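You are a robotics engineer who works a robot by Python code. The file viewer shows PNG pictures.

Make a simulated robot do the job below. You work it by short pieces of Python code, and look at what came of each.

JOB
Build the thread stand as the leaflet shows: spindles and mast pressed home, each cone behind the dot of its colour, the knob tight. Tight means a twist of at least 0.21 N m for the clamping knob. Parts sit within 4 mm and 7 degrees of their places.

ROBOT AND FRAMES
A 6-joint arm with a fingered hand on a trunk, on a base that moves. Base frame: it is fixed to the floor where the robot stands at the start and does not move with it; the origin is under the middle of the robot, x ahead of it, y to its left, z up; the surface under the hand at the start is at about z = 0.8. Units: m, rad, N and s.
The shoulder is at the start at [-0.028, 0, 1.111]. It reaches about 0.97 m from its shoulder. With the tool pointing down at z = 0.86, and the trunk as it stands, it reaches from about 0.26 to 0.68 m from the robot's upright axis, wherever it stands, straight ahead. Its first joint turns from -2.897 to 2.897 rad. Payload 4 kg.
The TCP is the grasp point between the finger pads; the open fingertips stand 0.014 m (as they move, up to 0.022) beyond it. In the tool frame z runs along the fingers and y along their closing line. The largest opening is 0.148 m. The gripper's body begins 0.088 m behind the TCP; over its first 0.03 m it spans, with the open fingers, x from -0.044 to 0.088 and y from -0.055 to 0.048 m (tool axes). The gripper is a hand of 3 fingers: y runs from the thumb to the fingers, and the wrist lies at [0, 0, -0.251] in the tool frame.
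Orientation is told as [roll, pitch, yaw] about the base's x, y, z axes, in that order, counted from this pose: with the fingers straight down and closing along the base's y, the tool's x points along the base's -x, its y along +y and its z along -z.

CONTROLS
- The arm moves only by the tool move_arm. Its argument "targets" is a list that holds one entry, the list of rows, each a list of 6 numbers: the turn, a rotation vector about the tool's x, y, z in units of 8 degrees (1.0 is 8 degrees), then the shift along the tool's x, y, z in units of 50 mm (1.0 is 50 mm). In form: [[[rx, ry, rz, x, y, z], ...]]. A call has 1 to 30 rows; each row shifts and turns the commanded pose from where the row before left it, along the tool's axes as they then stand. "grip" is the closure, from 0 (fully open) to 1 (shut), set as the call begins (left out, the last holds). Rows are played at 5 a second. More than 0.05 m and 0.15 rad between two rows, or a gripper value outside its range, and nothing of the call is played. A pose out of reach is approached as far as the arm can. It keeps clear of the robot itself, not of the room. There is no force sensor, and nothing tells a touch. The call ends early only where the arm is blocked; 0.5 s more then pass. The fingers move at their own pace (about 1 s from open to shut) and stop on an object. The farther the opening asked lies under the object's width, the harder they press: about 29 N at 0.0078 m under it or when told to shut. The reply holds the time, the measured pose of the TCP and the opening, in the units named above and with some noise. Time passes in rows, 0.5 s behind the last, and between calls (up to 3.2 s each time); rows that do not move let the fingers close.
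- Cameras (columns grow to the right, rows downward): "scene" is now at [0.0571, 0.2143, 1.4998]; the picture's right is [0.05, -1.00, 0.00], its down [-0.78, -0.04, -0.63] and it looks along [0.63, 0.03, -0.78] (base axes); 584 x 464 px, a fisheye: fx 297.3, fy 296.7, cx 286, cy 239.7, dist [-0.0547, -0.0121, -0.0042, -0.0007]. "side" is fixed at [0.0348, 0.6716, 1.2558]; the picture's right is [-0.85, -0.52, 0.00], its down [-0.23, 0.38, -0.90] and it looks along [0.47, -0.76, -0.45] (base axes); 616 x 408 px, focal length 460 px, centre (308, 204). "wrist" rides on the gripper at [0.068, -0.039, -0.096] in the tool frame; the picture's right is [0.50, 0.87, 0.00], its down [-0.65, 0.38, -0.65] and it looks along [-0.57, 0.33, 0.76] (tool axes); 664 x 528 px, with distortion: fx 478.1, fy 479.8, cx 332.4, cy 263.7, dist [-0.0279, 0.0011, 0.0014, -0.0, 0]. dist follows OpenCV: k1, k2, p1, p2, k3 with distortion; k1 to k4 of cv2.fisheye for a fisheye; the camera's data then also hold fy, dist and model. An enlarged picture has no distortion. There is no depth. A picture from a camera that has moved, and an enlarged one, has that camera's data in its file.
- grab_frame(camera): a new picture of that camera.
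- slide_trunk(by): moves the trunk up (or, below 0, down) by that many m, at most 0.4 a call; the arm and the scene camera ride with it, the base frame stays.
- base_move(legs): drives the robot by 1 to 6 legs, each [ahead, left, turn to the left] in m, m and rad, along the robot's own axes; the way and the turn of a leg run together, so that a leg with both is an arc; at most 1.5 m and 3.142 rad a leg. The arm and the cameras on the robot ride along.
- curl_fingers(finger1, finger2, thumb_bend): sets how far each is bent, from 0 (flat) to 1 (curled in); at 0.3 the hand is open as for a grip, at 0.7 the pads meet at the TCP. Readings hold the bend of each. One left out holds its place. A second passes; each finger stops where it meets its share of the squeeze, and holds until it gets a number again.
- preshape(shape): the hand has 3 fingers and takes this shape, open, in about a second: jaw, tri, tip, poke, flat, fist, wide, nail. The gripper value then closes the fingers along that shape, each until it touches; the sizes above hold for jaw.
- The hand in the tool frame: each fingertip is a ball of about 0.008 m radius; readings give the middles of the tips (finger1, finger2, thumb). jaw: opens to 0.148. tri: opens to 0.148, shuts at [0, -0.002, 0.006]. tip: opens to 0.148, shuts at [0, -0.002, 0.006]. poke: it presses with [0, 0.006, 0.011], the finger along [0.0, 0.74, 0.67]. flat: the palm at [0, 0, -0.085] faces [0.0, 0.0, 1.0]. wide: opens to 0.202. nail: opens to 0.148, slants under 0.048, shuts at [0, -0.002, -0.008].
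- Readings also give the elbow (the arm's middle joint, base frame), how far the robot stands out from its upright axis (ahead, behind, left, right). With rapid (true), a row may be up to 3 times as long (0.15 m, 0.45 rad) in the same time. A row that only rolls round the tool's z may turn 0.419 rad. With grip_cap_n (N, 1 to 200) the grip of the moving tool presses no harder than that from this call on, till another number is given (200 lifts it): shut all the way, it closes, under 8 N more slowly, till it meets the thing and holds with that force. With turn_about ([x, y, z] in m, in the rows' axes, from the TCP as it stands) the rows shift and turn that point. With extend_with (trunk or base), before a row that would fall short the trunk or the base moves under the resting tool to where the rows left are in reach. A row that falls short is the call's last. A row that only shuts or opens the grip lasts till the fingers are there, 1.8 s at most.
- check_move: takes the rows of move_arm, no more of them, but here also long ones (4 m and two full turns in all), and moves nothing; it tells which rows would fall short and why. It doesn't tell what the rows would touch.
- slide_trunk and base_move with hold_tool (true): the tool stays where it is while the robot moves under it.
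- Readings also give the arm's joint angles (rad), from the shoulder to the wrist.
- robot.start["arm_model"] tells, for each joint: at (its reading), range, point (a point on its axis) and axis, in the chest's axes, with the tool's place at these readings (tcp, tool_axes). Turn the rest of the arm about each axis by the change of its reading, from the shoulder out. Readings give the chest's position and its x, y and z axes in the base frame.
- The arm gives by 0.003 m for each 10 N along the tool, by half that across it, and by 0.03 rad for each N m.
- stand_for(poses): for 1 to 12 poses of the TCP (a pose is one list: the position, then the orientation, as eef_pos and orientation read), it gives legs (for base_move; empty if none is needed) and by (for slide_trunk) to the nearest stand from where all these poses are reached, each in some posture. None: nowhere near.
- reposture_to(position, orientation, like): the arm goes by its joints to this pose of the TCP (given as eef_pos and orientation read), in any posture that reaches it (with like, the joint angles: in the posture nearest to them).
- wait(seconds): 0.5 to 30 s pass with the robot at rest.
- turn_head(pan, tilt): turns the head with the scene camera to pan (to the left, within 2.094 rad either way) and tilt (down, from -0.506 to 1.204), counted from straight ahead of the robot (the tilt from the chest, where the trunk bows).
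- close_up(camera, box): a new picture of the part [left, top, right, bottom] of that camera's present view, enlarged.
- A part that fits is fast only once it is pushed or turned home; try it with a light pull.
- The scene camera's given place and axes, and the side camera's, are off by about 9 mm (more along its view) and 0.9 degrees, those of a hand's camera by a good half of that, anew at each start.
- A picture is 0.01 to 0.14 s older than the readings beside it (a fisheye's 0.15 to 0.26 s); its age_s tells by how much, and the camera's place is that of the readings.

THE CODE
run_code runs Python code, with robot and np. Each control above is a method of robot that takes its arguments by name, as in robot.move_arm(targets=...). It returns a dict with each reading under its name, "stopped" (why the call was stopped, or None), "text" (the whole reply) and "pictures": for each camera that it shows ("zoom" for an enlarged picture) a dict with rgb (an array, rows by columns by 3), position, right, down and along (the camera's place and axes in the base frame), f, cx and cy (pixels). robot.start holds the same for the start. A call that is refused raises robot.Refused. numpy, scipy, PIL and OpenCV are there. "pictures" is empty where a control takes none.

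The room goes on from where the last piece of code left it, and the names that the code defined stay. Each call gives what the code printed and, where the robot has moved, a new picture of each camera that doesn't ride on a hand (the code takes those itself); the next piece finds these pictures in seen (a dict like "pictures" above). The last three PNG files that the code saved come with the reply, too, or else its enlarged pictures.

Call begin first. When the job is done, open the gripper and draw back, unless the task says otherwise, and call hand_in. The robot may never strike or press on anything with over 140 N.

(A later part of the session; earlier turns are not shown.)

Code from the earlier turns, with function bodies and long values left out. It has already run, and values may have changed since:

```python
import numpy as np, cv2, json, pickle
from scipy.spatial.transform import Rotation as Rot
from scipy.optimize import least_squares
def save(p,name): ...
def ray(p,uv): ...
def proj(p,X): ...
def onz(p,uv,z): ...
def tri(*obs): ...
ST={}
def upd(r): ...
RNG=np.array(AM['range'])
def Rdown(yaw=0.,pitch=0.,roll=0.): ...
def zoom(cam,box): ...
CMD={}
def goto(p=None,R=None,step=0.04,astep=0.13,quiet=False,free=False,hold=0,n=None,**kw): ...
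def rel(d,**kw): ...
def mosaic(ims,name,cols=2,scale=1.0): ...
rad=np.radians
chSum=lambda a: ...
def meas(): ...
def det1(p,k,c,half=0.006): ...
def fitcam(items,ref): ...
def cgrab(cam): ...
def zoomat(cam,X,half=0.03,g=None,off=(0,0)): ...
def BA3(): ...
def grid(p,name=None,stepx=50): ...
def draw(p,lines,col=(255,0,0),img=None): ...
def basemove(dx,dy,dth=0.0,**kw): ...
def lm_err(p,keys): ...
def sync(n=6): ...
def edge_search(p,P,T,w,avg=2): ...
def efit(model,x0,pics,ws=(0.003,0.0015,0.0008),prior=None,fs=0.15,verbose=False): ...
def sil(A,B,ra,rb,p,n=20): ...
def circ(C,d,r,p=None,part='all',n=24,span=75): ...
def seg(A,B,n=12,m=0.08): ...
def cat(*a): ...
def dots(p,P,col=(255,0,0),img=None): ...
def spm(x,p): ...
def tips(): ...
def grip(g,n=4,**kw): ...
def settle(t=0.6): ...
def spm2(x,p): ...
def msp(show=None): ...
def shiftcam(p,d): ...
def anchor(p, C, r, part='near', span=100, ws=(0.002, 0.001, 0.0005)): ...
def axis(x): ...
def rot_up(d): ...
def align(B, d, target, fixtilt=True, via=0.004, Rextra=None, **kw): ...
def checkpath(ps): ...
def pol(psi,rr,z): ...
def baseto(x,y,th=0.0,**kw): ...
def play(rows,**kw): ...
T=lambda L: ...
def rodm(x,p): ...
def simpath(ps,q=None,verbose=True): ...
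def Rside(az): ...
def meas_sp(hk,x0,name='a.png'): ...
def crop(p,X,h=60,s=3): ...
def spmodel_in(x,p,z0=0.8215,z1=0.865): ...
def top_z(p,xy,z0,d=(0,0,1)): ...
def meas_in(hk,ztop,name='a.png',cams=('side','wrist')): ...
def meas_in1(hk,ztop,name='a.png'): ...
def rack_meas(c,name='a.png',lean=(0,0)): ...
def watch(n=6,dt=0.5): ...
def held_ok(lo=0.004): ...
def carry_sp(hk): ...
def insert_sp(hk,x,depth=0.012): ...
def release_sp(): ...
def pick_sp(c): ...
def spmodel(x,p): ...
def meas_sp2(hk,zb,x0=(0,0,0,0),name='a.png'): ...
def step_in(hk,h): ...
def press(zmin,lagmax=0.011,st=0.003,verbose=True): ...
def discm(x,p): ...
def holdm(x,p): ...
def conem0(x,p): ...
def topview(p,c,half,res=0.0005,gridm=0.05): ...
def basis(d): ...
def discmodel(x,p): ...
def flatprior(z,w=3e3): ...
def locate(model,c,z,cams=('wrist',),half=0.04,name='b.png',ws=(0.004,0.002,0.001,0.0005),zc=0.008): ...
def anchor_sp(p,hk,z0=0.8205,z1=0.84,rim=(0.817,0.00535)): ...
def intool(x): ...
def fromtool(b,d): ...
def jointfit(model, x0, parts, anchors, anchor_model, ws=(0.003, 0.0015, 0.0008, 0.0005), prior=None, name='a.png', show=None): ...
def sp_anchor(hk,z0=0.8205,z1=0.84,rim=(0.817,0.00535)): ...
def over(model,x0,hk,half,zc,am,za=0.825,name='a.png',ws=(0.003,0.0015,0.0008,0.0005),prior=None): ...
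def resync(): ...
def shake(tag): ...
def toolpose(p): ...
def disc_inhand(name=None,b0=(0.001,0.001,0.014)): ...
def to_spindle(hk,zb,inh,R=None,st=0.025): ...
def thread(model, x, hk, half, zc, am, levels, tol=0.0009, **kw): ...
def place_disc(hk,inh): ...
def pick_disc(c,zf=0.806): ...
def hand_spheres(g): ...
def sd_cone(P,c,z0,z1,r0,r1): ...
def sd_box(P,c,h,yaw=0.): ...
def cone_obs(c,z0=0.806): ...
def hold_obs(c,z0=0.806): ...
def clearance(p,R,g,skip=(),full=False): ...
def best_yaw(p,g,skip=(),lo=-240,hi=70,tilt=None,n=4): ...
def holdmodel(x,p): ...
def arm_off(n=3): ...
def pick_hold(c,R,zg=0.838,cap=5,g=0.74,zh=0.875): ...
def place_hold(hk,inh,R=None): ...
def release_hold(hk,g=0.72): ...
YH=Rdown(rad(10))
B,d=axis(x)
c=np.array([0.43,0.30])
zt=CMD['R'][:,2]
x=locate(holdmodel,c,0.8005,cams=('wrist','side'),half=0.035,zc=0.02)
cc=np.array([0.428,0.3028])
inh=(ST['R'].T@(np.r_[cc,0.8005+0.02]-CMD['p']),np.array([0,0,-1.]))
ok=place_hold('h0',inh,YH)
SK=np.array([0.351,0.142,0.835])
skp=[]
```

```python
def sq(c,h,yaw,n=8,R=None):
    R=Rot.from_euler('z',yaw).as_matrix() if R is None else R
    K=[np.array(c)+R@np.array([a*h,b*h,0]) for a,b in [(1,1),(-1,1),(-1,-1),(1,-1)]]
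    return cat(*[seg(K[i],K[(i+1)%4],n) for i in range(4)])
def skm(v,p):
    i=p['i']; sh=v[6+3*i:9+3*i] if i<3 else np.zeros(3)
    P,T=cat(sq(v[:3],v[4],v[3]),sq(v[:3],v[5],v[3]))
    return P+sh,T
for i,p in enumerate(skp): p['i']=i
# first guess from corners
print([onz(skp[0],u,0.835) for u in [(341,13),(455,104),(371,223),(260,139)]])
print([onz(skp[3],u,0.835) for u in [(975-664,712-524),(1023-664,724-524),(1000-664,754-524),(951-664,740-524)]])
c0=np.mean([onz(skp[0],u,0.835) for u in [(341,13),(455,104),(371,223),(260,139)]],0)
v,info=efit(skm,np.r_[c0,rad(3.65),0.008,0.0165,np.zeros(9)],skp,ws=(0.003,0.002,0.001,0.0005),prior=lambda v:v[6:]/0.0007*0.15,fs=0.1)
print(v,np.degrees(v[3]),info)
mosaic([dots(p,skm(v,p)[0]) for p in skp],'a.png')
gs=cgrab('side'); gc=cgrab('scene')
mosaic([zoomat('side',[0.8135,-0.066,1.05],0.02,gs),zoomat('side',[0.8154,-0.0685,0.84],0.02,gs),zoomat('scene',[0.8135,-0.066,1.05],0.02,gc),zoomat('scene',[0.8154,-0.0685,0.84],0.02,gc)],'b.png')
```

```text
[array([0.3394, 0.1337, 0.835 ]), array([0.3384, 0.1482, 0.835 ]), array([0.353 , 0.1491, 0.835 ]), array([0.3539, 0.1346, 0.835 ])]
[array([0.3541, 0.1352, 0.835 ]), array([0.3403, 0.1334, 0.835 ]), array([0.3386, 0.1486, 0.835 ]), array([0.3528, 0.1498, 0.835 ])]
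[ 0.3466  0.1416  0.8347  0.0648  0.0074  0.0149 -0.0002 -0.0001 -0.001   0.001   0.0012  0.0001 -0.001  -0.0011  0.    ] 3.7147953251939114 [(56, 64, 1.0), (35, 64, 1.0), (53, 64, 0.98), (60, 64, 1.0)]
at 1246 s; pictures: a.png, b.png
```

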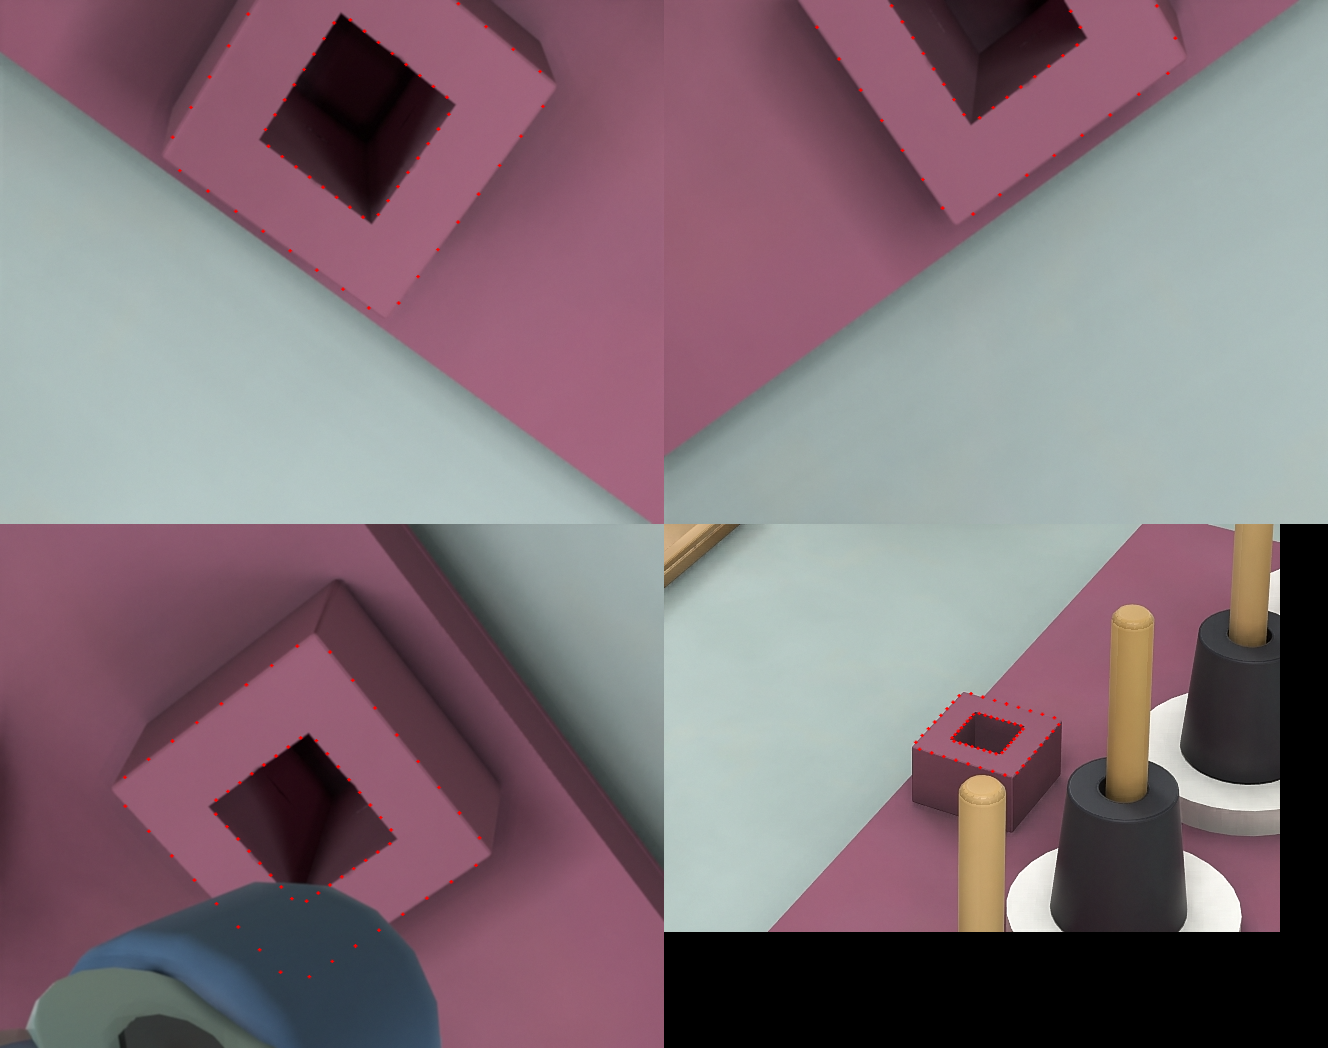

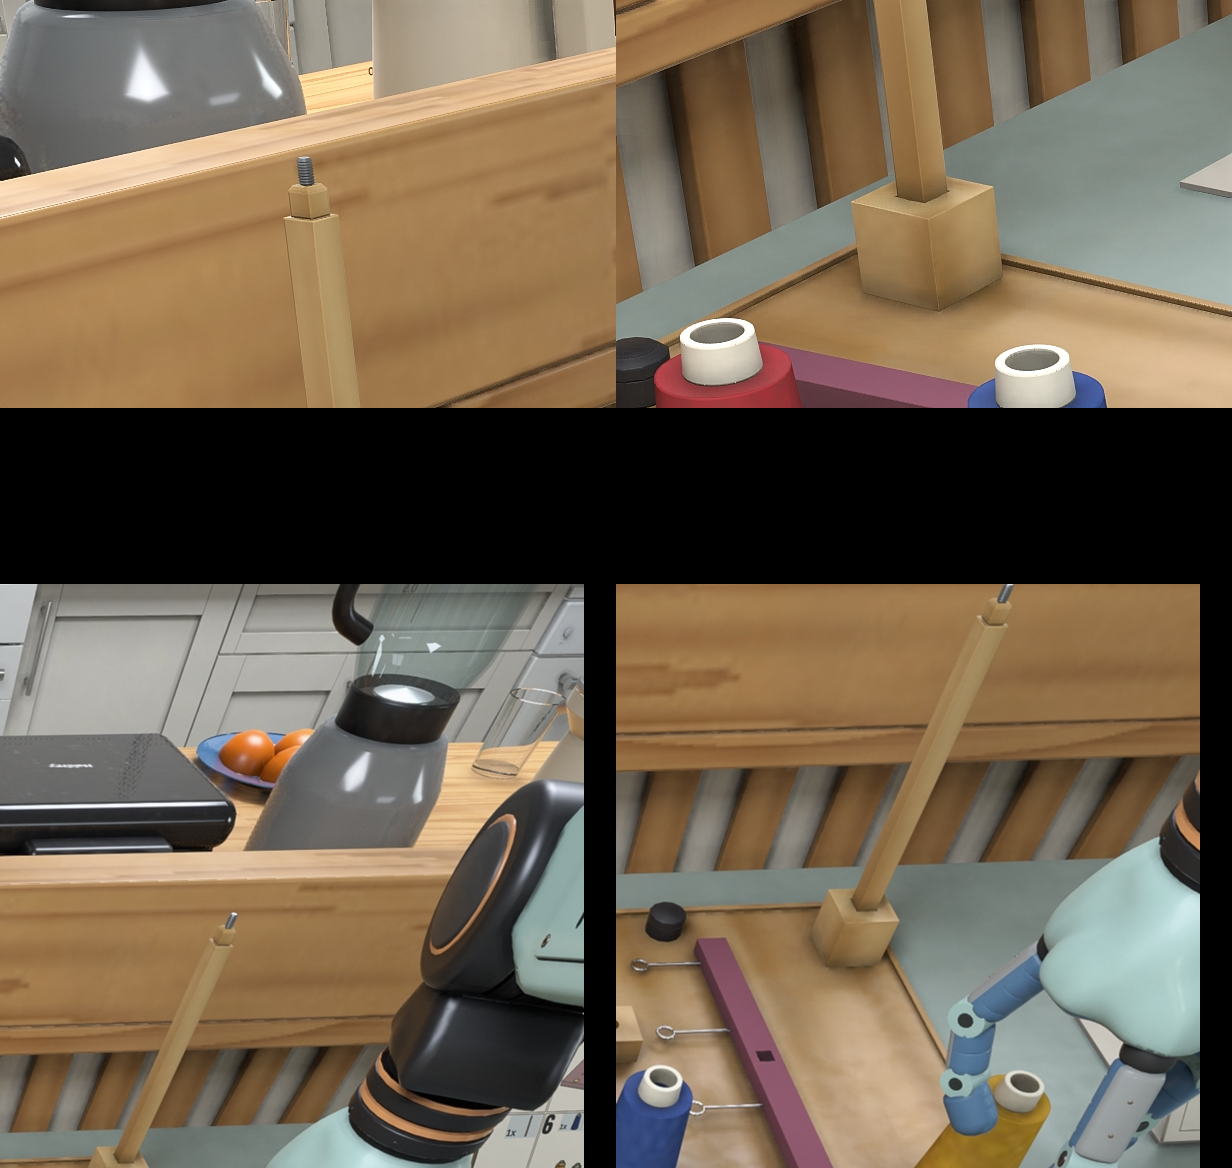

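```python
SKV=v.copy(); SK=v[:3].copy(); SKY=v[3]
def Rm(x):
    d=np.array([x[3],x[4],1.]); d/=np.linalg.norm(d); return rot_up(d).T@Rot.from_euler('z',x[5]).as_matrix()
def prism(c,R,h,s0,s1,p,n=12):
    # visible long edges of a square prism
    out=[]; v=R.T@(p['position']-np.array(c))
    for a,b in [(1,1),(-1,1),(-1,-1),(1,-1)]:
        if a*v[0]>h or b*v[1]>h:
            out.append(seg(c+R@[a*h,b*h,s0],c+R@[a*h,b*h,s1],n,0.02))
    return cat(*out)
def sqvis(c,R,h,p,n=6,top=True):
    # edges of a square face; top: only those in front (rest hidden by what stands on it)
    v=R.T@(p['position']-np.array(c)); K=[np.array(c)+R@np.array([a*h,b*h,0]) for a,b in [(1,1),(-1,1),(-1,-1),(1,-1)]]
    vis=[v[1]>h,-v[0]>h,-v[1]>h,v[0]>h]
    return cat(*[seg(K[i],K[(i+1)%4],n) for i in range(4) if vis[i]])
def mastm(x,p):
    c=np.array(x[:3]); R=Rm(x)
    return cat(prism(c,R,x[6],-0.19,-0.003,p,30),sqvis(c,R,x[6],p))
mp=[zoomat('side',[0.8135,-0.066,1.02],0.02,gs),zoomat('side',[0.8154,-0.0685,0.89],0.02,gs),zoomat('scene',[0.814,-0.067,0.95],0.12,gc)]
pb=zoomat('side',[0.8154,-0.0685,0.84],0.02,gs)
K=[onz(pb,u,0.845) for u in [(852-616,201),(929-616,219),(993-616,186)]]; print(K,np.degrees(np.arctan2(*(K[0]-K[1])[1::-1])),np.degrees(np.arctan2(*(K[2]-K[1])[1::-1])))
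for y0 in (-25,-15,-5,5,15,25):
    x,info=efit(mastm,[0.8128,-0.0662,1.043,-0.012,0.011,rad(y0),0.007],mp,ws=(0.004,0.003,0.002,0.001),fs=0.2,prior=lambda v:[(v[6]-0.007)*3000])
    print(y0,x,np.degrees(x[5]),info)
```

```text
[array([ 0.833 , -0.0471,  0.845 ]), array([ 0.7931, -0.0489,  0.845 ]), array([ 0.7963, -0.0887,  0.845 ])] 2.6240001650045053 -85.4569095536289
Traceback (most recent call last):
  File "code125", line 23, in <module>
    x,info=efit(mastm,[0.8128,-0.0662,1.043,-0.012,0.011,rad(y0),0.007],mp,ws=(0.004,0.003,0.002,0.001),fs=0.2,prior=lambda v:[(v[6]-0.007)*3000])
           ~~~~^^^^^^^^^^^^^^^^^^^^^^^^^^^^^^^^^^^^^^^^^^^^^^^^^^^^^^^^^^^^^^^^^^^^^^^^^^^^^^^^^^^^^^^^^^^^^^^^^^^^^^^^^^^^^^^^^^^^^^^^^^^^^^^^^^^
ValueError: operands could not be broadcast together with shapes (66,2) (102,2)
at 1246 s; pictures: 2152_zoom.png, 2153_zoom.png, 2154_zoom.png
```

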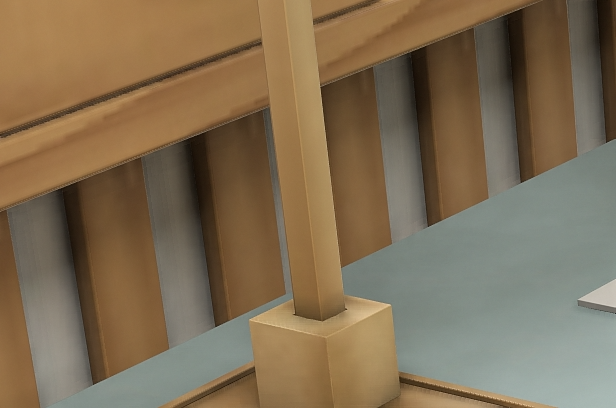

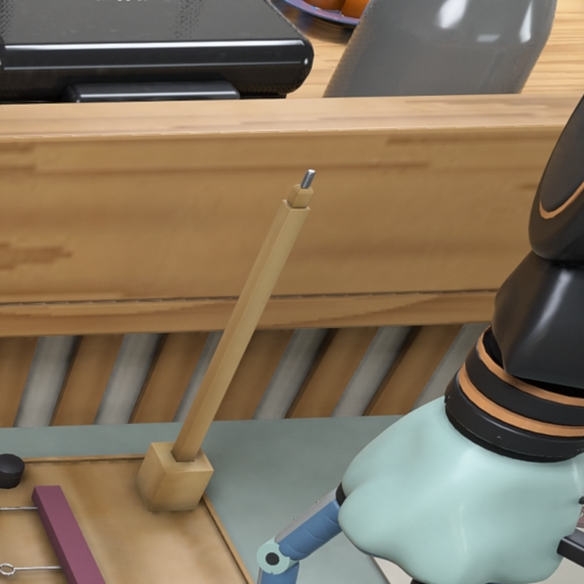

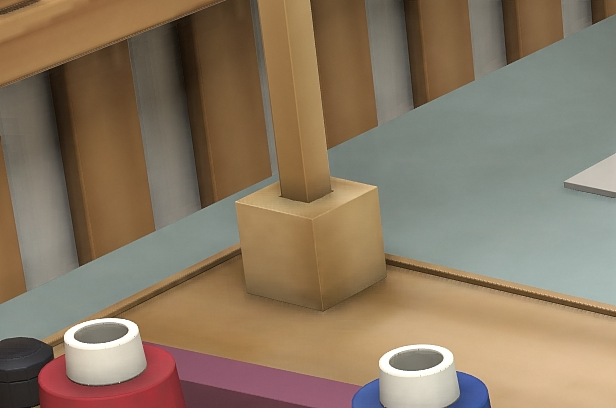

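```python
def Rm(x):
    d=np.array([x[3],x[4],1.]); d/=np.linalg.norm(d); return rot_up(d).T@Rot.from_euler('z',x[5]).as_matrix()
def prism(c,R,h,s0,s1,v,n=12):
    out=[]
    for a,b in [(1,1),(-1,1),(-1,-1),(1,-1)]:
        if a*v[0]>0.012 or b*v[1]>0.012: out.append(seg(c+R@[a*h,b*h,s0],c+R@[a*h,b*h,s1],n,0.02))
    return cat(*out)
def sqvis(c,R,h,v,n=6):
    K=[np.array(c)+R@np.array([a*h,b*h,0]) for a,b in [(1,1),(-1,1),(-1,-1),(1,-1)]]
    vis=[v[1]>0.012,-v[0]>0.012,-v[1]>0.012,v[0]>0.012]
    return cat(*[seg(K[i],K[(i+1)%4],n) for i in range(4) if vis[i]])
def mk_mast(xr):
    def m(x,p):
        c=np.array(x[:3]); R=Rm(x); v=Rm(xr).T@(p['position']-np.array(xr[:3]))
        return cat(prism(c,R,x[6],-0.19,-0.003,v,30),sqvis(c,R,x[6],v))
    return m
x0=np.array([0.8128,-0.0662,1.043,-0.012,0.011,rad(3.5),0.007]); m=mk_mast(x0)
x,info=efit(m,x0,mp,ws=(0.004,0.003,0.002,0.001),fs=0.2,prior=lambda v:[(v[6]-0.007)*1000])
print(x,np.degrees(x[5]),info); MX=x
mosaic([dots(p,m(x,p)[0]) for p in mp],'a.png')
print(ST['r']['joint angles'],RNG)
```

```text
[ 0.8111 -0.0645  1.0467 -0.0092  0.0068  0.0055  0.0069] 0.3164612843916859 [(60, 102, 0.82), (56, 102, 0.93), (102, 102, 0.88)]
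[0.337, 0.187, 0.0, 1.59, 0.072, 1.18, -2.098] [[-2.8623  2.8623]
 [-1.4661  2.0595]
 [ 0.      0.    ]
 [ 0.0349  2.5656]
 [-2.8623  2.8623]
 [-2.0071  2.0071]
 [-3.002   3.002 ]]
at 1246 s; pictures: a.png
```

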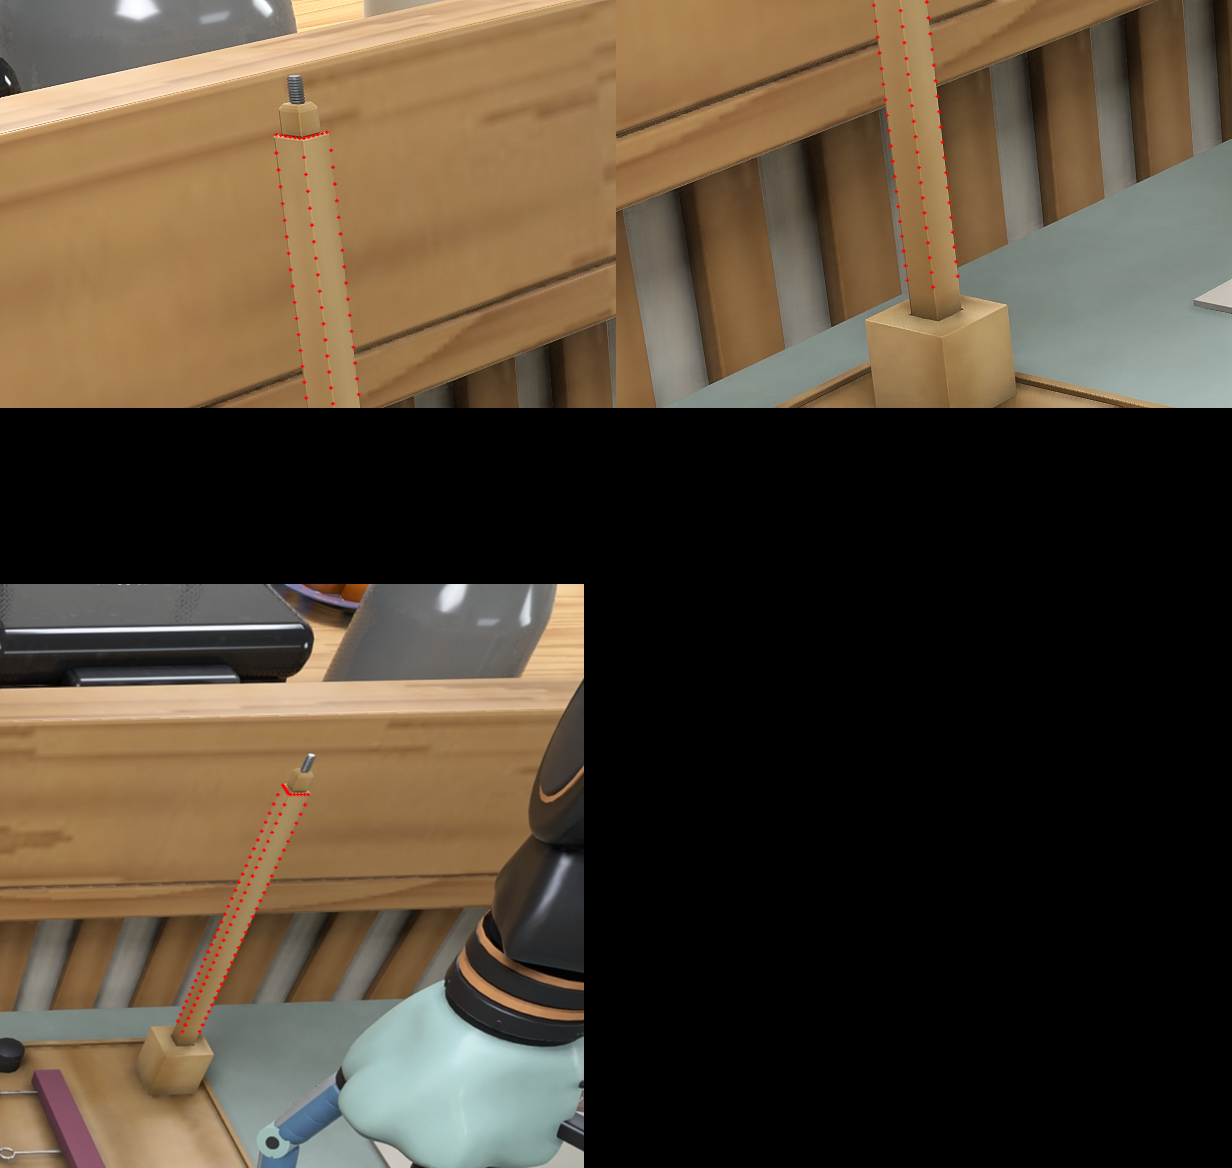

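```python
goto([0.45,0.12,1.0],YH,quiet=True)
baseto(0.0,-0.02)
az0=rad(2.0); MP=np.array([0.8116,-0.0648,1.0]); u0=np.array([np.cos(az0),np.sin(az0),0])
path=[([0.45,0.0,1.05],Rdown(rad(-90))),([0.45,0.2,1.12],Rside(rad(90))),([0.65,0.05,1.1],Rside(rad(30))),(MP-u0*0.10+[0,0,0.03],Rside(az0)),(MP,Rside(az0)),(MP+[0,0,0.14],Rside(az0)),([0.62,0.08,1.15],Rside(rad(40))),([SK[0],SK[1],1.13],Rside(SKY+np.pi/2)),([SK[0],SK[1],1.0],Rside(SKY+np.pi/2))]
simpath(path); print(checkpath(path[:5]))
```

```text
base [0.0015, -0.0175, 0.001] None tcp [ 0.4476 -0.0457  1.    ] [0.002, 0.001, 0.168] elbow [0.1134, -0.0226, 1.3389]
[0.45 0.   1.05] q [-0.04  0.08  1.52 -0.01  1.34  0.04] min [-0.04  0.08  1.52 -0.01  1.21 -1.7 ] max [0.07 0.1  1.63 0.02 1.34 0.04] err 0.0
[0.45 0.2  1.12] q [ 0.08  0.25  1.82  1.53  1.64 -0.7 ] min [-0.01  0.08  1.52  0.11  1.35 -0.7 ] max [ 0.16  0.25  1.82  1.53  1.64 -0.01] err 0.0
[0.65 0.05 1.1 ] q [ 0.14  0.25  1.9   2.32  0.98 -1.  ] min [ 0.11  0.22  1.84  1.59  0.98 -1.  ] max [ 0.18  0.25  1.92  2.32  1.59 -0.71] err 0.0
[ 0.712 -0.068  1.03 ] q [ 0.15  0.43  1.82  2.86  0.9  -1.36] min [ 0.13  0.28  1.82  2.43  0.9  -1.36] max [ 0.15  0.43  1.9   2.86  0.96 -1.08] err 0.0111
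[ 0.812 -0.065  1.   ] q [ 0.12  0.69  1.4   2.86  0.73 -1.34] min [ 0.12  0.51  1.4   2.86  0.73 -1.36] max [ 0.14  0.69  1.69  2.86  0.85 -1.34] err 0.0119
[ 0.812 -0.065  1.14 ] q [ 0.1   0.5   1.32  2.84  0.47 -1.28] min [ 0.1   0.5   1.32  2.84  0.47 -1.33] max [ 0.12  0.63  1.39  2.86  0.67 -1.28] err 0.0084
[0.62 0.08 1.15] q [ 0.15  0.17  1.86  2.08  1.03 -0.78] min [ 0.11  0.17  1.43  2.08  0.54 -1.16] max [ 0.15  0.44  1.86  2.69  1.03 -0.78] err 0.0
[0.347 0.142 1.13 ] q [ 0.25  0.07  2.08  1.38  1.82 -0.81] min [ 0.19  0.07  1.9   1.38  1.14 -0.81] max [ 0.28  0.15  2.08  1.99  1.82 -0.72] err 0.0
[0.347 0.142 1.   ] q [ 0.23  0.34  2.16  1.32  1.74 -1.15] min [ 0.23  0.13  2.12  1.32  1.74 -1.15] max [ 0.25  0.34  2.16  1.37  1.8  -0.9 ] err 0.0
('would fall short: row 14, 15 (row 14: joint 4 at its end (1 is at the shoulder); short by 0.008 m and 0.052 rad; another posture of the arm reaches the last pose; with extend_with the robot looks for a place from which the rows are in reach)', 15)
at 1250 s; pictures: scene, side
```

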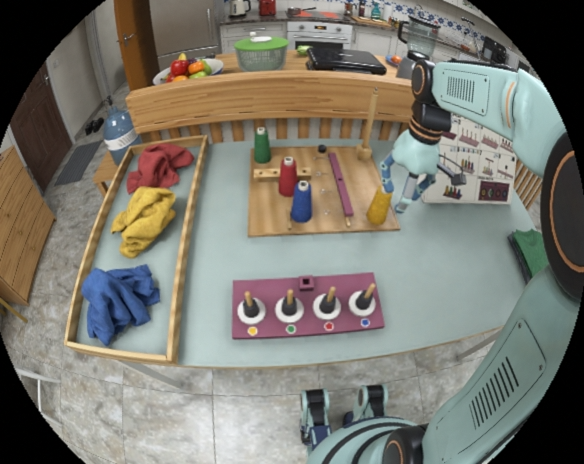

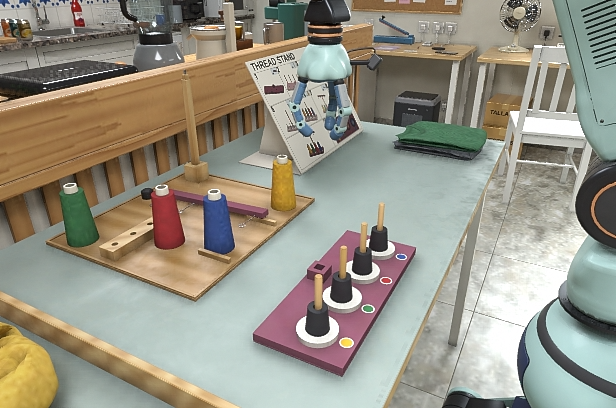

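```python
baseto(0.0,0.10)
path=[([0.45,0.08,1.07],Rdown(rad(-90))),([0.45,0.25,1.14],Rside(rad(90))),([0.63,0.05,1.1],Rside(rad(25))),(MP-u0*0.10+[0,0,0.03],Rside(az0)),(MP,Rside(az0)),(MP+[0,0,0.14],Rside(az0)),([0.62,0.08,1.15],Rside(rad(40))),([0.45,0.2,1.15],Rside(rad(80)))]
simpath(path); t=checkpath(path); print(t)
if t[0].startswith('every'):
    for p,R in path[:4]: goto(p,R,step=0.035,astep=0.12)
    upd(robot.preshape(shape='jaw')); grip(0.62,5,grip_cap_n=10); settle()
    save(cgrab('wrist'),'a.png')
```

```text
base [0.0004, 0.098, 0.006] None tcp [0.4455 0.0733 0.9995] [0.001, 0.001, 0.169] elbow [0.1104, 0.0946, 1.3392]
[0.45 0.08 1.07] q [ 0.05  0.08  1.47  0.01  1.4  -0.05] min [ 0.05  0.08  1.47  0.01  1.21 -1.71] max [ 0.07  0.1   1.63  0.02  1.4  -0.05] err 0.0
[0.45 0.25 1.14] q [ 0.23  0.25  1.76  1.47  1.77 -0.65] min [ 0.09  0.08  1.45  0.12  1.42 -0.65] max [ 0.29  0.25  1.76  1.47  1.77 -0.11] err 0.0
[0.63 0.05 1.1 ] q [ 0.37  0.25  1.91  2.21  1.09 -0.91] min [ 0.27  0.23  1.78  1.52  1.09 -0.91] max [ 0.4   0.25  1.92  2.21  1.73 -0.66] err 0.0
[ 0.712 -0.068  1.03 ] q [ 0.36  0.5   1.71  2.65  0.92 -1.18] min [ 0.36  0.3   1.71  2.29  0.92 -1.18] max [ 0.37  0.5   1.89  2.65  1.06 -0.96] err 0.0
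[ 0.812 -0.065  1.   ] q [ 0.29  0.75  1.28  2.66  0.74 -1.14] min [ 0.29  0.58  1.28  2.66  0.74 -1.18] max [ 0.33  0.75  1.59  2.67  0.87 -1.14] err 0.0
[ 0.812 -0.065  1.14 ] q [ 0.31  0.58  1.19  2.43  0.52 -0.86] min [ 0.3   0.58  1.19  2.43  0.52 -1.09] max [ 0.31  0.7   1.28  2.62  0.69 -0.86] err 0.0
[0.62 0.08 1.15] q [ 0.41  0.25  1.74  1.92  1.23 -0.65] min [ 0.32  0.25  1.3   1.92  0.62 -0.81] max [ 0.41  0.52  1.74  2.34  1.23 -0.65] err 0.0
[0.45 0.2  1.15] q [ 0.36  0.18  1.86  1.52  1.75 -0.66] min [ 0.36  0.18  1.77  1.52  1.33 -0.66] max [ 0.42  0.24  1.86  1.84  1.75 -0.63] err 0.0
('every row is in reach', 22)
goto [0.45 0.08 1.07] err mm [ 1.5 -1.   1.1] ang [-0.005  0.001 -0.003] open 0.0416
goto [0.45 0.25 1.14] err mm [ 0.8 -0.8  1.4] ang [ 0.     0.    -0.003] open 0.0416
goto [0.63 0.05 1.1 ] err mm [-2.7 -1.3 -1.9] ang [-0.001  0.004 -0.001] open 0.0416
goto [ 0.7117 -0.0683  1.03  ] err mm [-0.6 -2.3 -0.1] ang [ 0.002  0.003 -0.   ] open 0.0416
grip 0.62 open 0.0556 bend [0.55, 0.55, 0.55] tips [[0.0309, 0.0174, 0.0062], [-0.0308, 0.0187, 0.006], [0.0004, -0.0355, 0.0058]]
at 1268 s; pictures: scene, side, a.png
```

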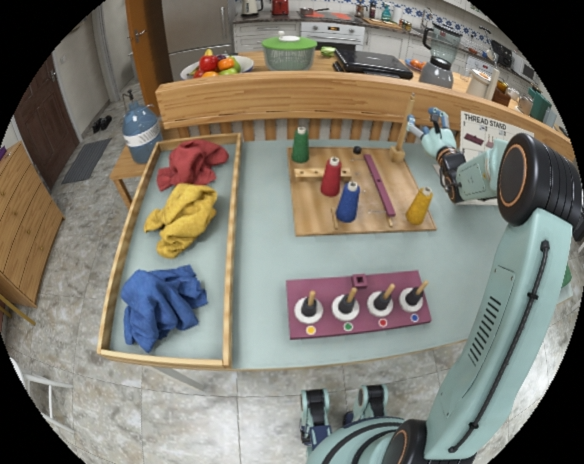

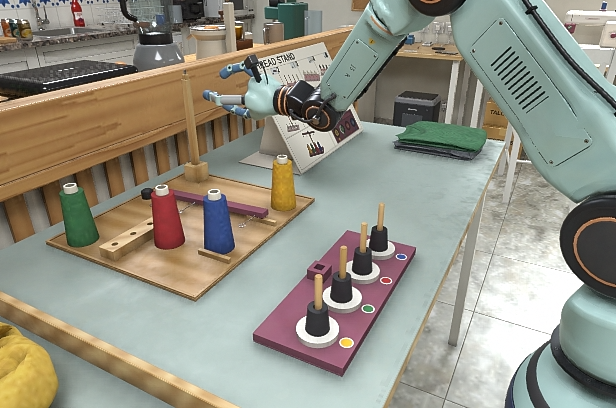

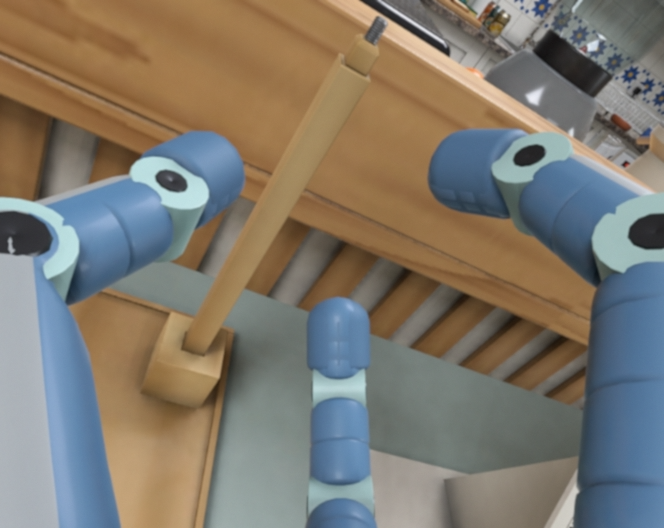

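```python
g=cgrab('wrist'); w1=[zoomat('wrist',[0.811,-0.0645,1.04],0.03,g),zoomat('wrist',[0.813,-0.066,0.87],0.04,g)]
goto([0.76,-0.068,1.085],Rside(az0)); settle()
g=cgrab('wrist'); w2=[zoomat('wrist',[0.811,-0.0645,1.05],0.022,g), g]
mosaic(w1+w2,'a.png')
```

```text
goto [ 0.76  -0.068  1.085] err mm [ 0.  -1.7  1.1] ang [ 0.001  0.004 -0.   ] open 0.0556
at 1269 s; pictures: scene, side, a.png
```

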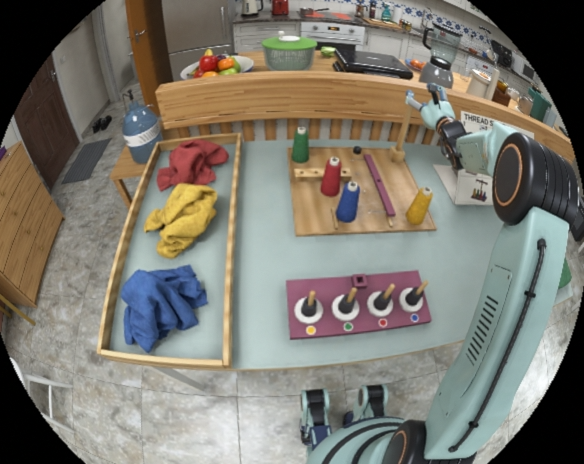

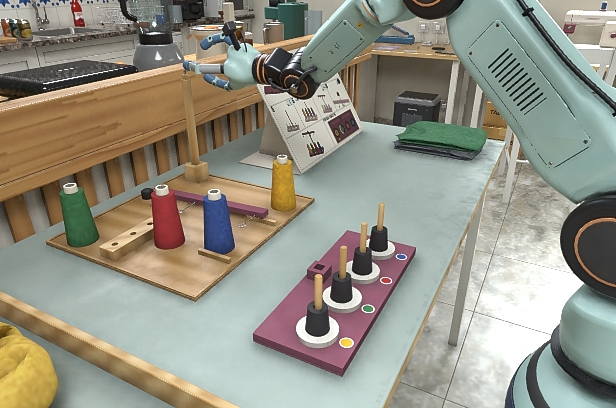

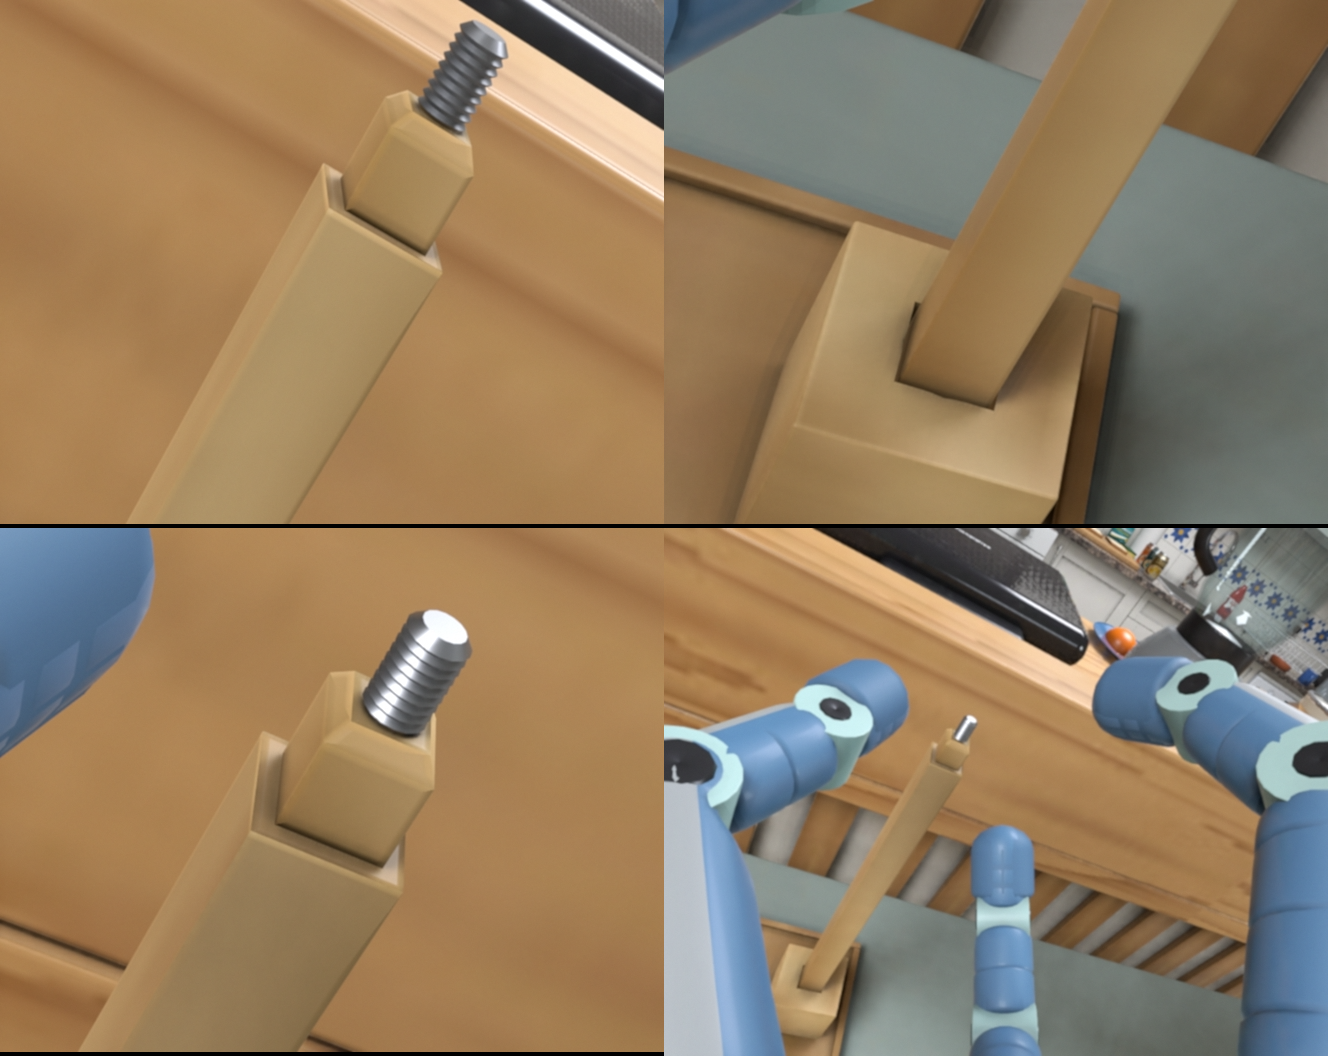

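```python
for i,p in enumerate(w1): p['i']=0
w2[0]['i']=1
for p in mp: p['i']=2
def mm(v,p):
    P,T=m(v,p); i=p['i']; return P+(v[7+3*i:10+3*i]),T
pics=w1+w2[:1]+mp[:2]
x0=np.r_[MX[:5],rad(2),0.007]; m=mk_mast(x0)
c1=tri((w2[0],(252,826-528)),(w1[0],(329,211)))[0]; c2=tri((w2[0],(402,893-528)),(w1[0],(442,274)))[0]; print(c1,c2,np.linalg.norm(c1-c2))
x0[:3]=(c1+c2)/2+[0.007,0,0]
v,info=efit(mm,np.r_[x0,np.zeros(9)],pics,ws=(0.003,0.002,0.001,0.0006),fs=0.12,prior=lambda v:np.r_[v[7:13]/0.0007*0.15,v[13:]/0.002*0.15])
print(v,np.degrees(v[3:6]),info); MX=v[:7].copy()
mosaic([dots(p,mm(v,p)[0]) for p in pics[:4]],'a.png')
# tenon and stud
Rr=Rm(MX); c=MX[:3]+v[10:13]
def onplane(p,uv,c,n): o,d=ray(p,uv); return o+d*((c-o)@n)/(d@n)
for nm,uv,off in [('ten bl',(278,822-528),-0.005),('ten br',(383,864-528),-0.005),('ten tl',(326,748-528),-0.005),('ten tr',(433,790-528),-0.005),('cham l',(352,725-528),-0.0035),('stud top',(445,628-528),0),('stud l',(408,620-528),0),('stud r',(471,652-528),0)]:
    print(nm,np.round(Rr.T@(onplane(w2[0],uv,c+Rr[:,0]*off,Rr[:,0])-c)*1000,1))
```

```text
[ 0.8081 -0.0604  1.0454] [ 0.8073 -0.074   1.046 ] 0.013685622444987538
[ 0.8047 -0.0641  1.0505 -0.006   0.0034 -0.0066  0.0069 -0.0047 -0.0006 -0.      0.      0.0003  0.0037  0.0053  0.0005 -0.0036] [-0.3427  0.1961 -0.3756] [(22, 102, 0.77), (30, 102, 0.83), (20, 102, 0.85), (60, 102, 0.98), (56, 102, 0.91)]
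ten bl [-5.   4.1 -1.2]
ten br [-5.  -4.8 -0.7]
ten tl [-5.   3.9  7. ]
ten tr [-5.  -4.9  7.7]
cham l [-3.5  2.8  8.9]
stud top [-0.  -0.1 18.1]
stud l [-0.   2.6 17.3]
stud r [-0.  -2.8 17.2]
at 1269 s; pictures: a.png
```

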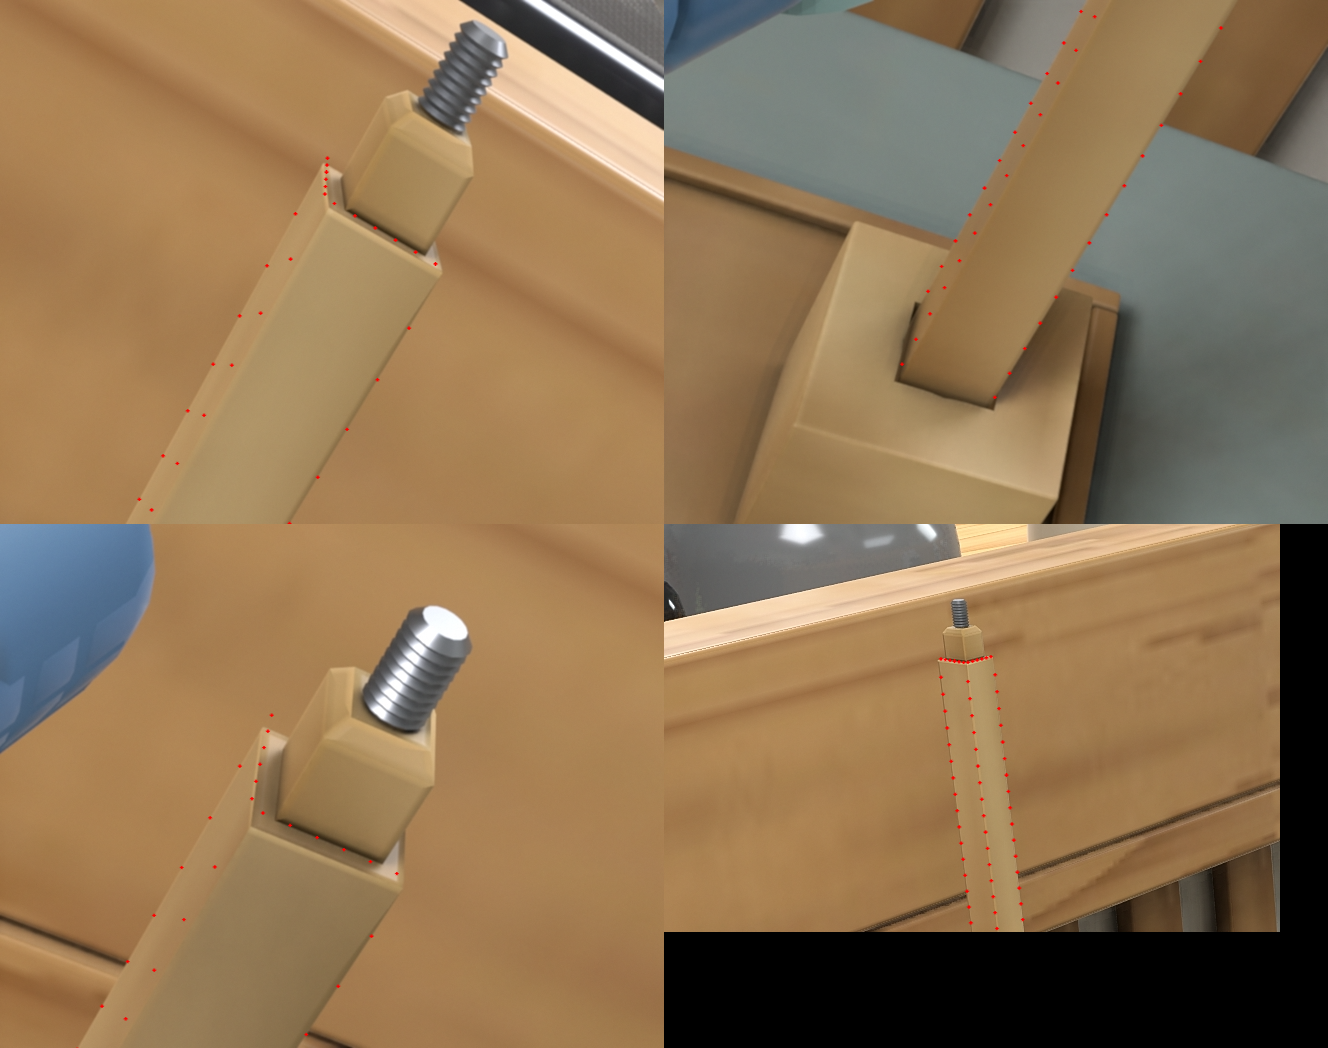

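```python
x0=np.r_[0.8147,-0.0677,1.0457,-0.009,0.007,rad(2),0.007]
def mk_mast(xr,top=True):
    def m(x,p):
        c=np.array(x[:3]); R=Rm(x); v=Rm(xr).T@(p['position']-np.array(xr[:3]))
        return cat(prism(c,R,x[6],-0.19,-0.03,v,30),prism(c,R,x[6],-0.03,-0.002,v,10),sqvis(c,R,x[6],v))
    return m
m=mk_mast(x0)
v,info=efit(mm,np.r_[x0,np.zeros(9)],pics,ws=(0.001,0.0008,0.0005,0.0004),fs=0.1,prior=lambda v:np.r_[v[7:13]/0.0007*0.3,v[13:]/0.002*0.3])
print(v,np.degrees(v[3:6]),info); MX=v[:7].copy()
mosaic([dots(p,mm(v,p)[0]) for p in pics[:4]],'a.png')
Rr=Rm(MX); c=MX[:3]+v[10:13]
for nm,uv,off in [('ten bl',(278,822-528),-0.005),('ten br',(383,864-528),-0.005),('ten tl',(326,748-528),-0.005),('ten tr',(433,790-528),-0.005),('cham l',(352,725-528),-0.0035),('stud top',(445,628-528),0),('stud l',(408,620-528),0),('stud r',(471,652-528),0)]:
    print(nm,np.round(Rr.T@(onplane(w2[0],uv,c+Rr[:,0]*off,Rr[:,0])-c)*1000,1))
```

```text
[ 0.7987 -0.0646  1.0509 -0.0054  0.0033 -0.0109  0.0068  0.      0.0001  0.     -0.     -0.0005  0.0063  0.0123  0.0001 -0.0042] [-0.3072  0.1883 -0.6242] [(34, 132, 1.0), (33, 132, 1.0), (13, 132, 0.92), (83, 132, 0.98), (66, 132, 0.88)]
ten bl [-5.   6.6  0.1]
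ten br [-5.  -1.9  0.6]
ten tl [-5.   6.4  8. ]
ten tr [-5.  -2.   8.7]
cham l [-3.5  5.3  9.8]
stud top [ 0.   2.5 18.5]
stud l [ 0.   5.1 17.7]
stud r [ 0.  -0.1 17.7]
at 1269 s; pictures: a.png
```

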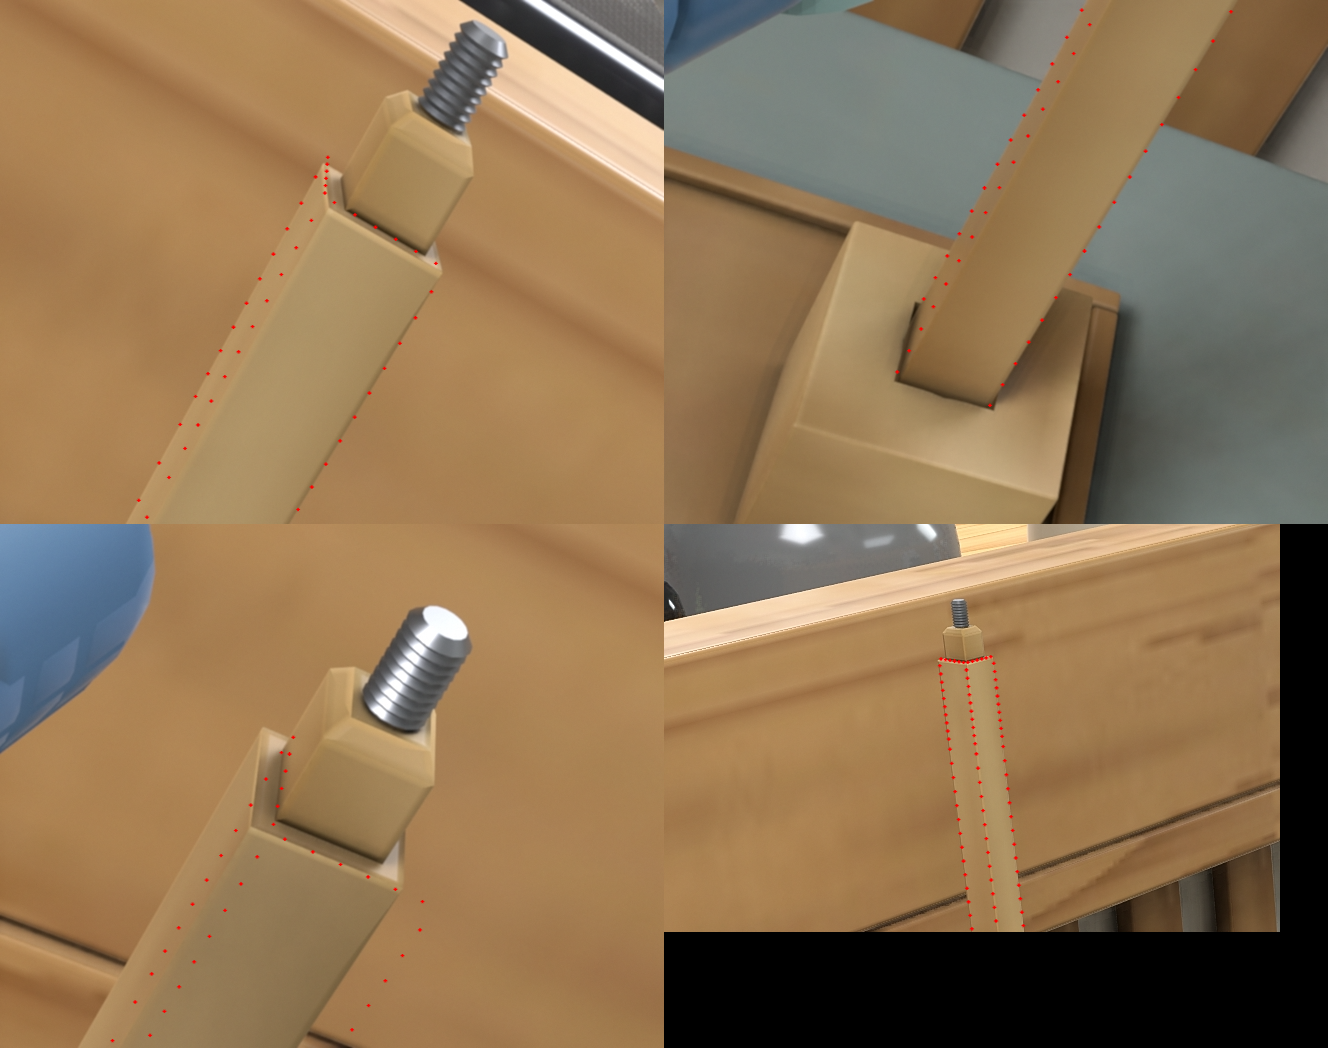

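```python
obs=[(w1[0],0,(-1,1,0),(329,211)),(w1[0],0,(1,1,0),(325,165)),(w1[0],0,(-1,-1,0),(442,274)),
     (w2[0],1,(-1,1,0),(252,298)),(w2[0],1,(1,1,0),(262,203)),(w2[0],1,(-1,-1,0),(402,365)),
     (mp[0],2,(1,1,0),(275,136)),(mp[0],2,(-1,1,0),(304,139)),(mp[0],2,(-1,-1,0),(328,132)),
     (w1[0],0,(0,0,1),(490,32)),(w2[0],1,(0,0,1),(445,100)),(mp[0],2,(0,0,1),(295,77)),
     (w1[1],0,(-1,1,-1),(237,379)),(w1[1],0,(-1,-1,-1),(327,405)),(pb,2,(-1,1,-1),(309,202)),(pb,2,(-1,-1,-1),(330,192)),(pb,2,(1,1,-1),(281,196))]
def f(v):
    R=Rm(v); r=[]
    for p,i,k,uv in obs:
        X=v[:3]+R@np.array([k[0]*0.007,k[1]*0.007,{0:0,1:v[6],-1:v[7]}[k[2]]])+v[8+3*i:11+3*i]
        r+=list((proj(p,X)[0]-uv)/2.0)
    return np.r_[r,v[8:14]/0.0007,v[14:]/0.0015]
s=least_squares(f,np.r_[x0[:6],0.021,-0.2,np.zeros(9)],x_scale=1e-3); v=s.x; print(v,np.degrees(v[3:6])); print(np.round(s.fun,1))
MX=np.r_[v[:6],0.007]; Rr=Rm(MX); c=MX[:3]+v[11:14]
for nm,uv,off in [('ten bl',(278,822-528),-0.005),('ten br',(383,864-528),-0.005),('ten tl',(326,748-528),-0.005),('ten tr',(433,790-528),-0.005),('cham l',(352,725-528),-0.0035),('stud top',(445,628-528),0),('stud l',(408,620-528),0),('stud r',(471,652-528),0)]:
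    print(nm,np.round(Rr.T@(onplane(w2[0],uv,c+Rr[:,0]*off,Rr[:,0])-c)*1000,1))
```

```text
[ 0.8135 -0.0666  1.0461 -0.003   0.0028  0.0542  0.021  -0.2006 -0.0005 -0.0006  0.0001  0.0005  0.0006 -0.      0.0001 -0.0003 -0.0005] [-0.1734  0.1579  3.1041]
[-0.2 -0.8 -0.3 -0.3  0.3  0.4 -0.9  1.9  0.7 -0.6  0.4 -0.6 -0.7 -0.2 -0.6  0.2  0.4  0.2  0.   0.8 -0.  -0.6 -0.3 -0.7  0.  -0.5 -0.2 -0.  -0.1  0.4  1.
 -0.3  0.4  0.3 -0.7 -0.8  0.2  0.7  0.9 -0.   0.1 -0.2 -0.4]
ten bl [-5.   4.8  0.3]
ten br [-5.  -4.8  0.4]
ten tl [-5.   4.6  9.1]
ten tr [-5.  -5.   9.4]
cham l [-3.5  3.3 11.1]
stud top [-0.  -0.1 20.9]
stud l [ 0.   2.9 20.1]
stud r [ 0.  -2.9 19.8]
at 1269 s; pictures: none, as the robot has not moved
```

```python
az0=rad(3.1); u0=np.array([np.cos(az0),np.sin(az0),0]); RS=Rside(az0)
MP=np.array([0.8136,-0.0667,1.0])-u0*0.006
goto(MP-u0*0.06+[0,0,0.03],RS,step=0.02); grip(0.45,5,grip_cap_n=10); goto(MP-u0*0.04,step=0.02); print(arm_off(6))
goto(MP,step=0.01); settle()
g=cgrab('wrist'); m=mk_mast(MX)
mosaic([dots(g,m(MX,g)[0]),zoomat('side',MP,0.08),zoomat('scene',MP,0.08)],'a.png')
```

```text
goto [ 0.7477 -0.0703  1.03  ] err mm [ 0.2 -1.3  0.5] ang [ 0.001  0.    -0.005] open 0.0557
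grip 0.45 open 0.0805 bend [0.48, 0.48, 0.48] tips [[0.0422, 0.0241, 0.0066], [-0.0419, 0.0242, 0.0064], [0.0, -0.0483, 0.0062]]
goto [ 0.7677 -0.0692  1.    ] err mm [ 1.2 -1.9 -0.4] ang [-0.    -0.    -0.003] open 0.081
[ 0.8 -1.6 -0. ]
goto [ 0.8076 -0.067   1.    ] err mm [-0.2 -0.2  0.3] ang [ 0.002  0.003 -0.003] open 0.081
at 1277 s; pictures: scene, side, a.png
```

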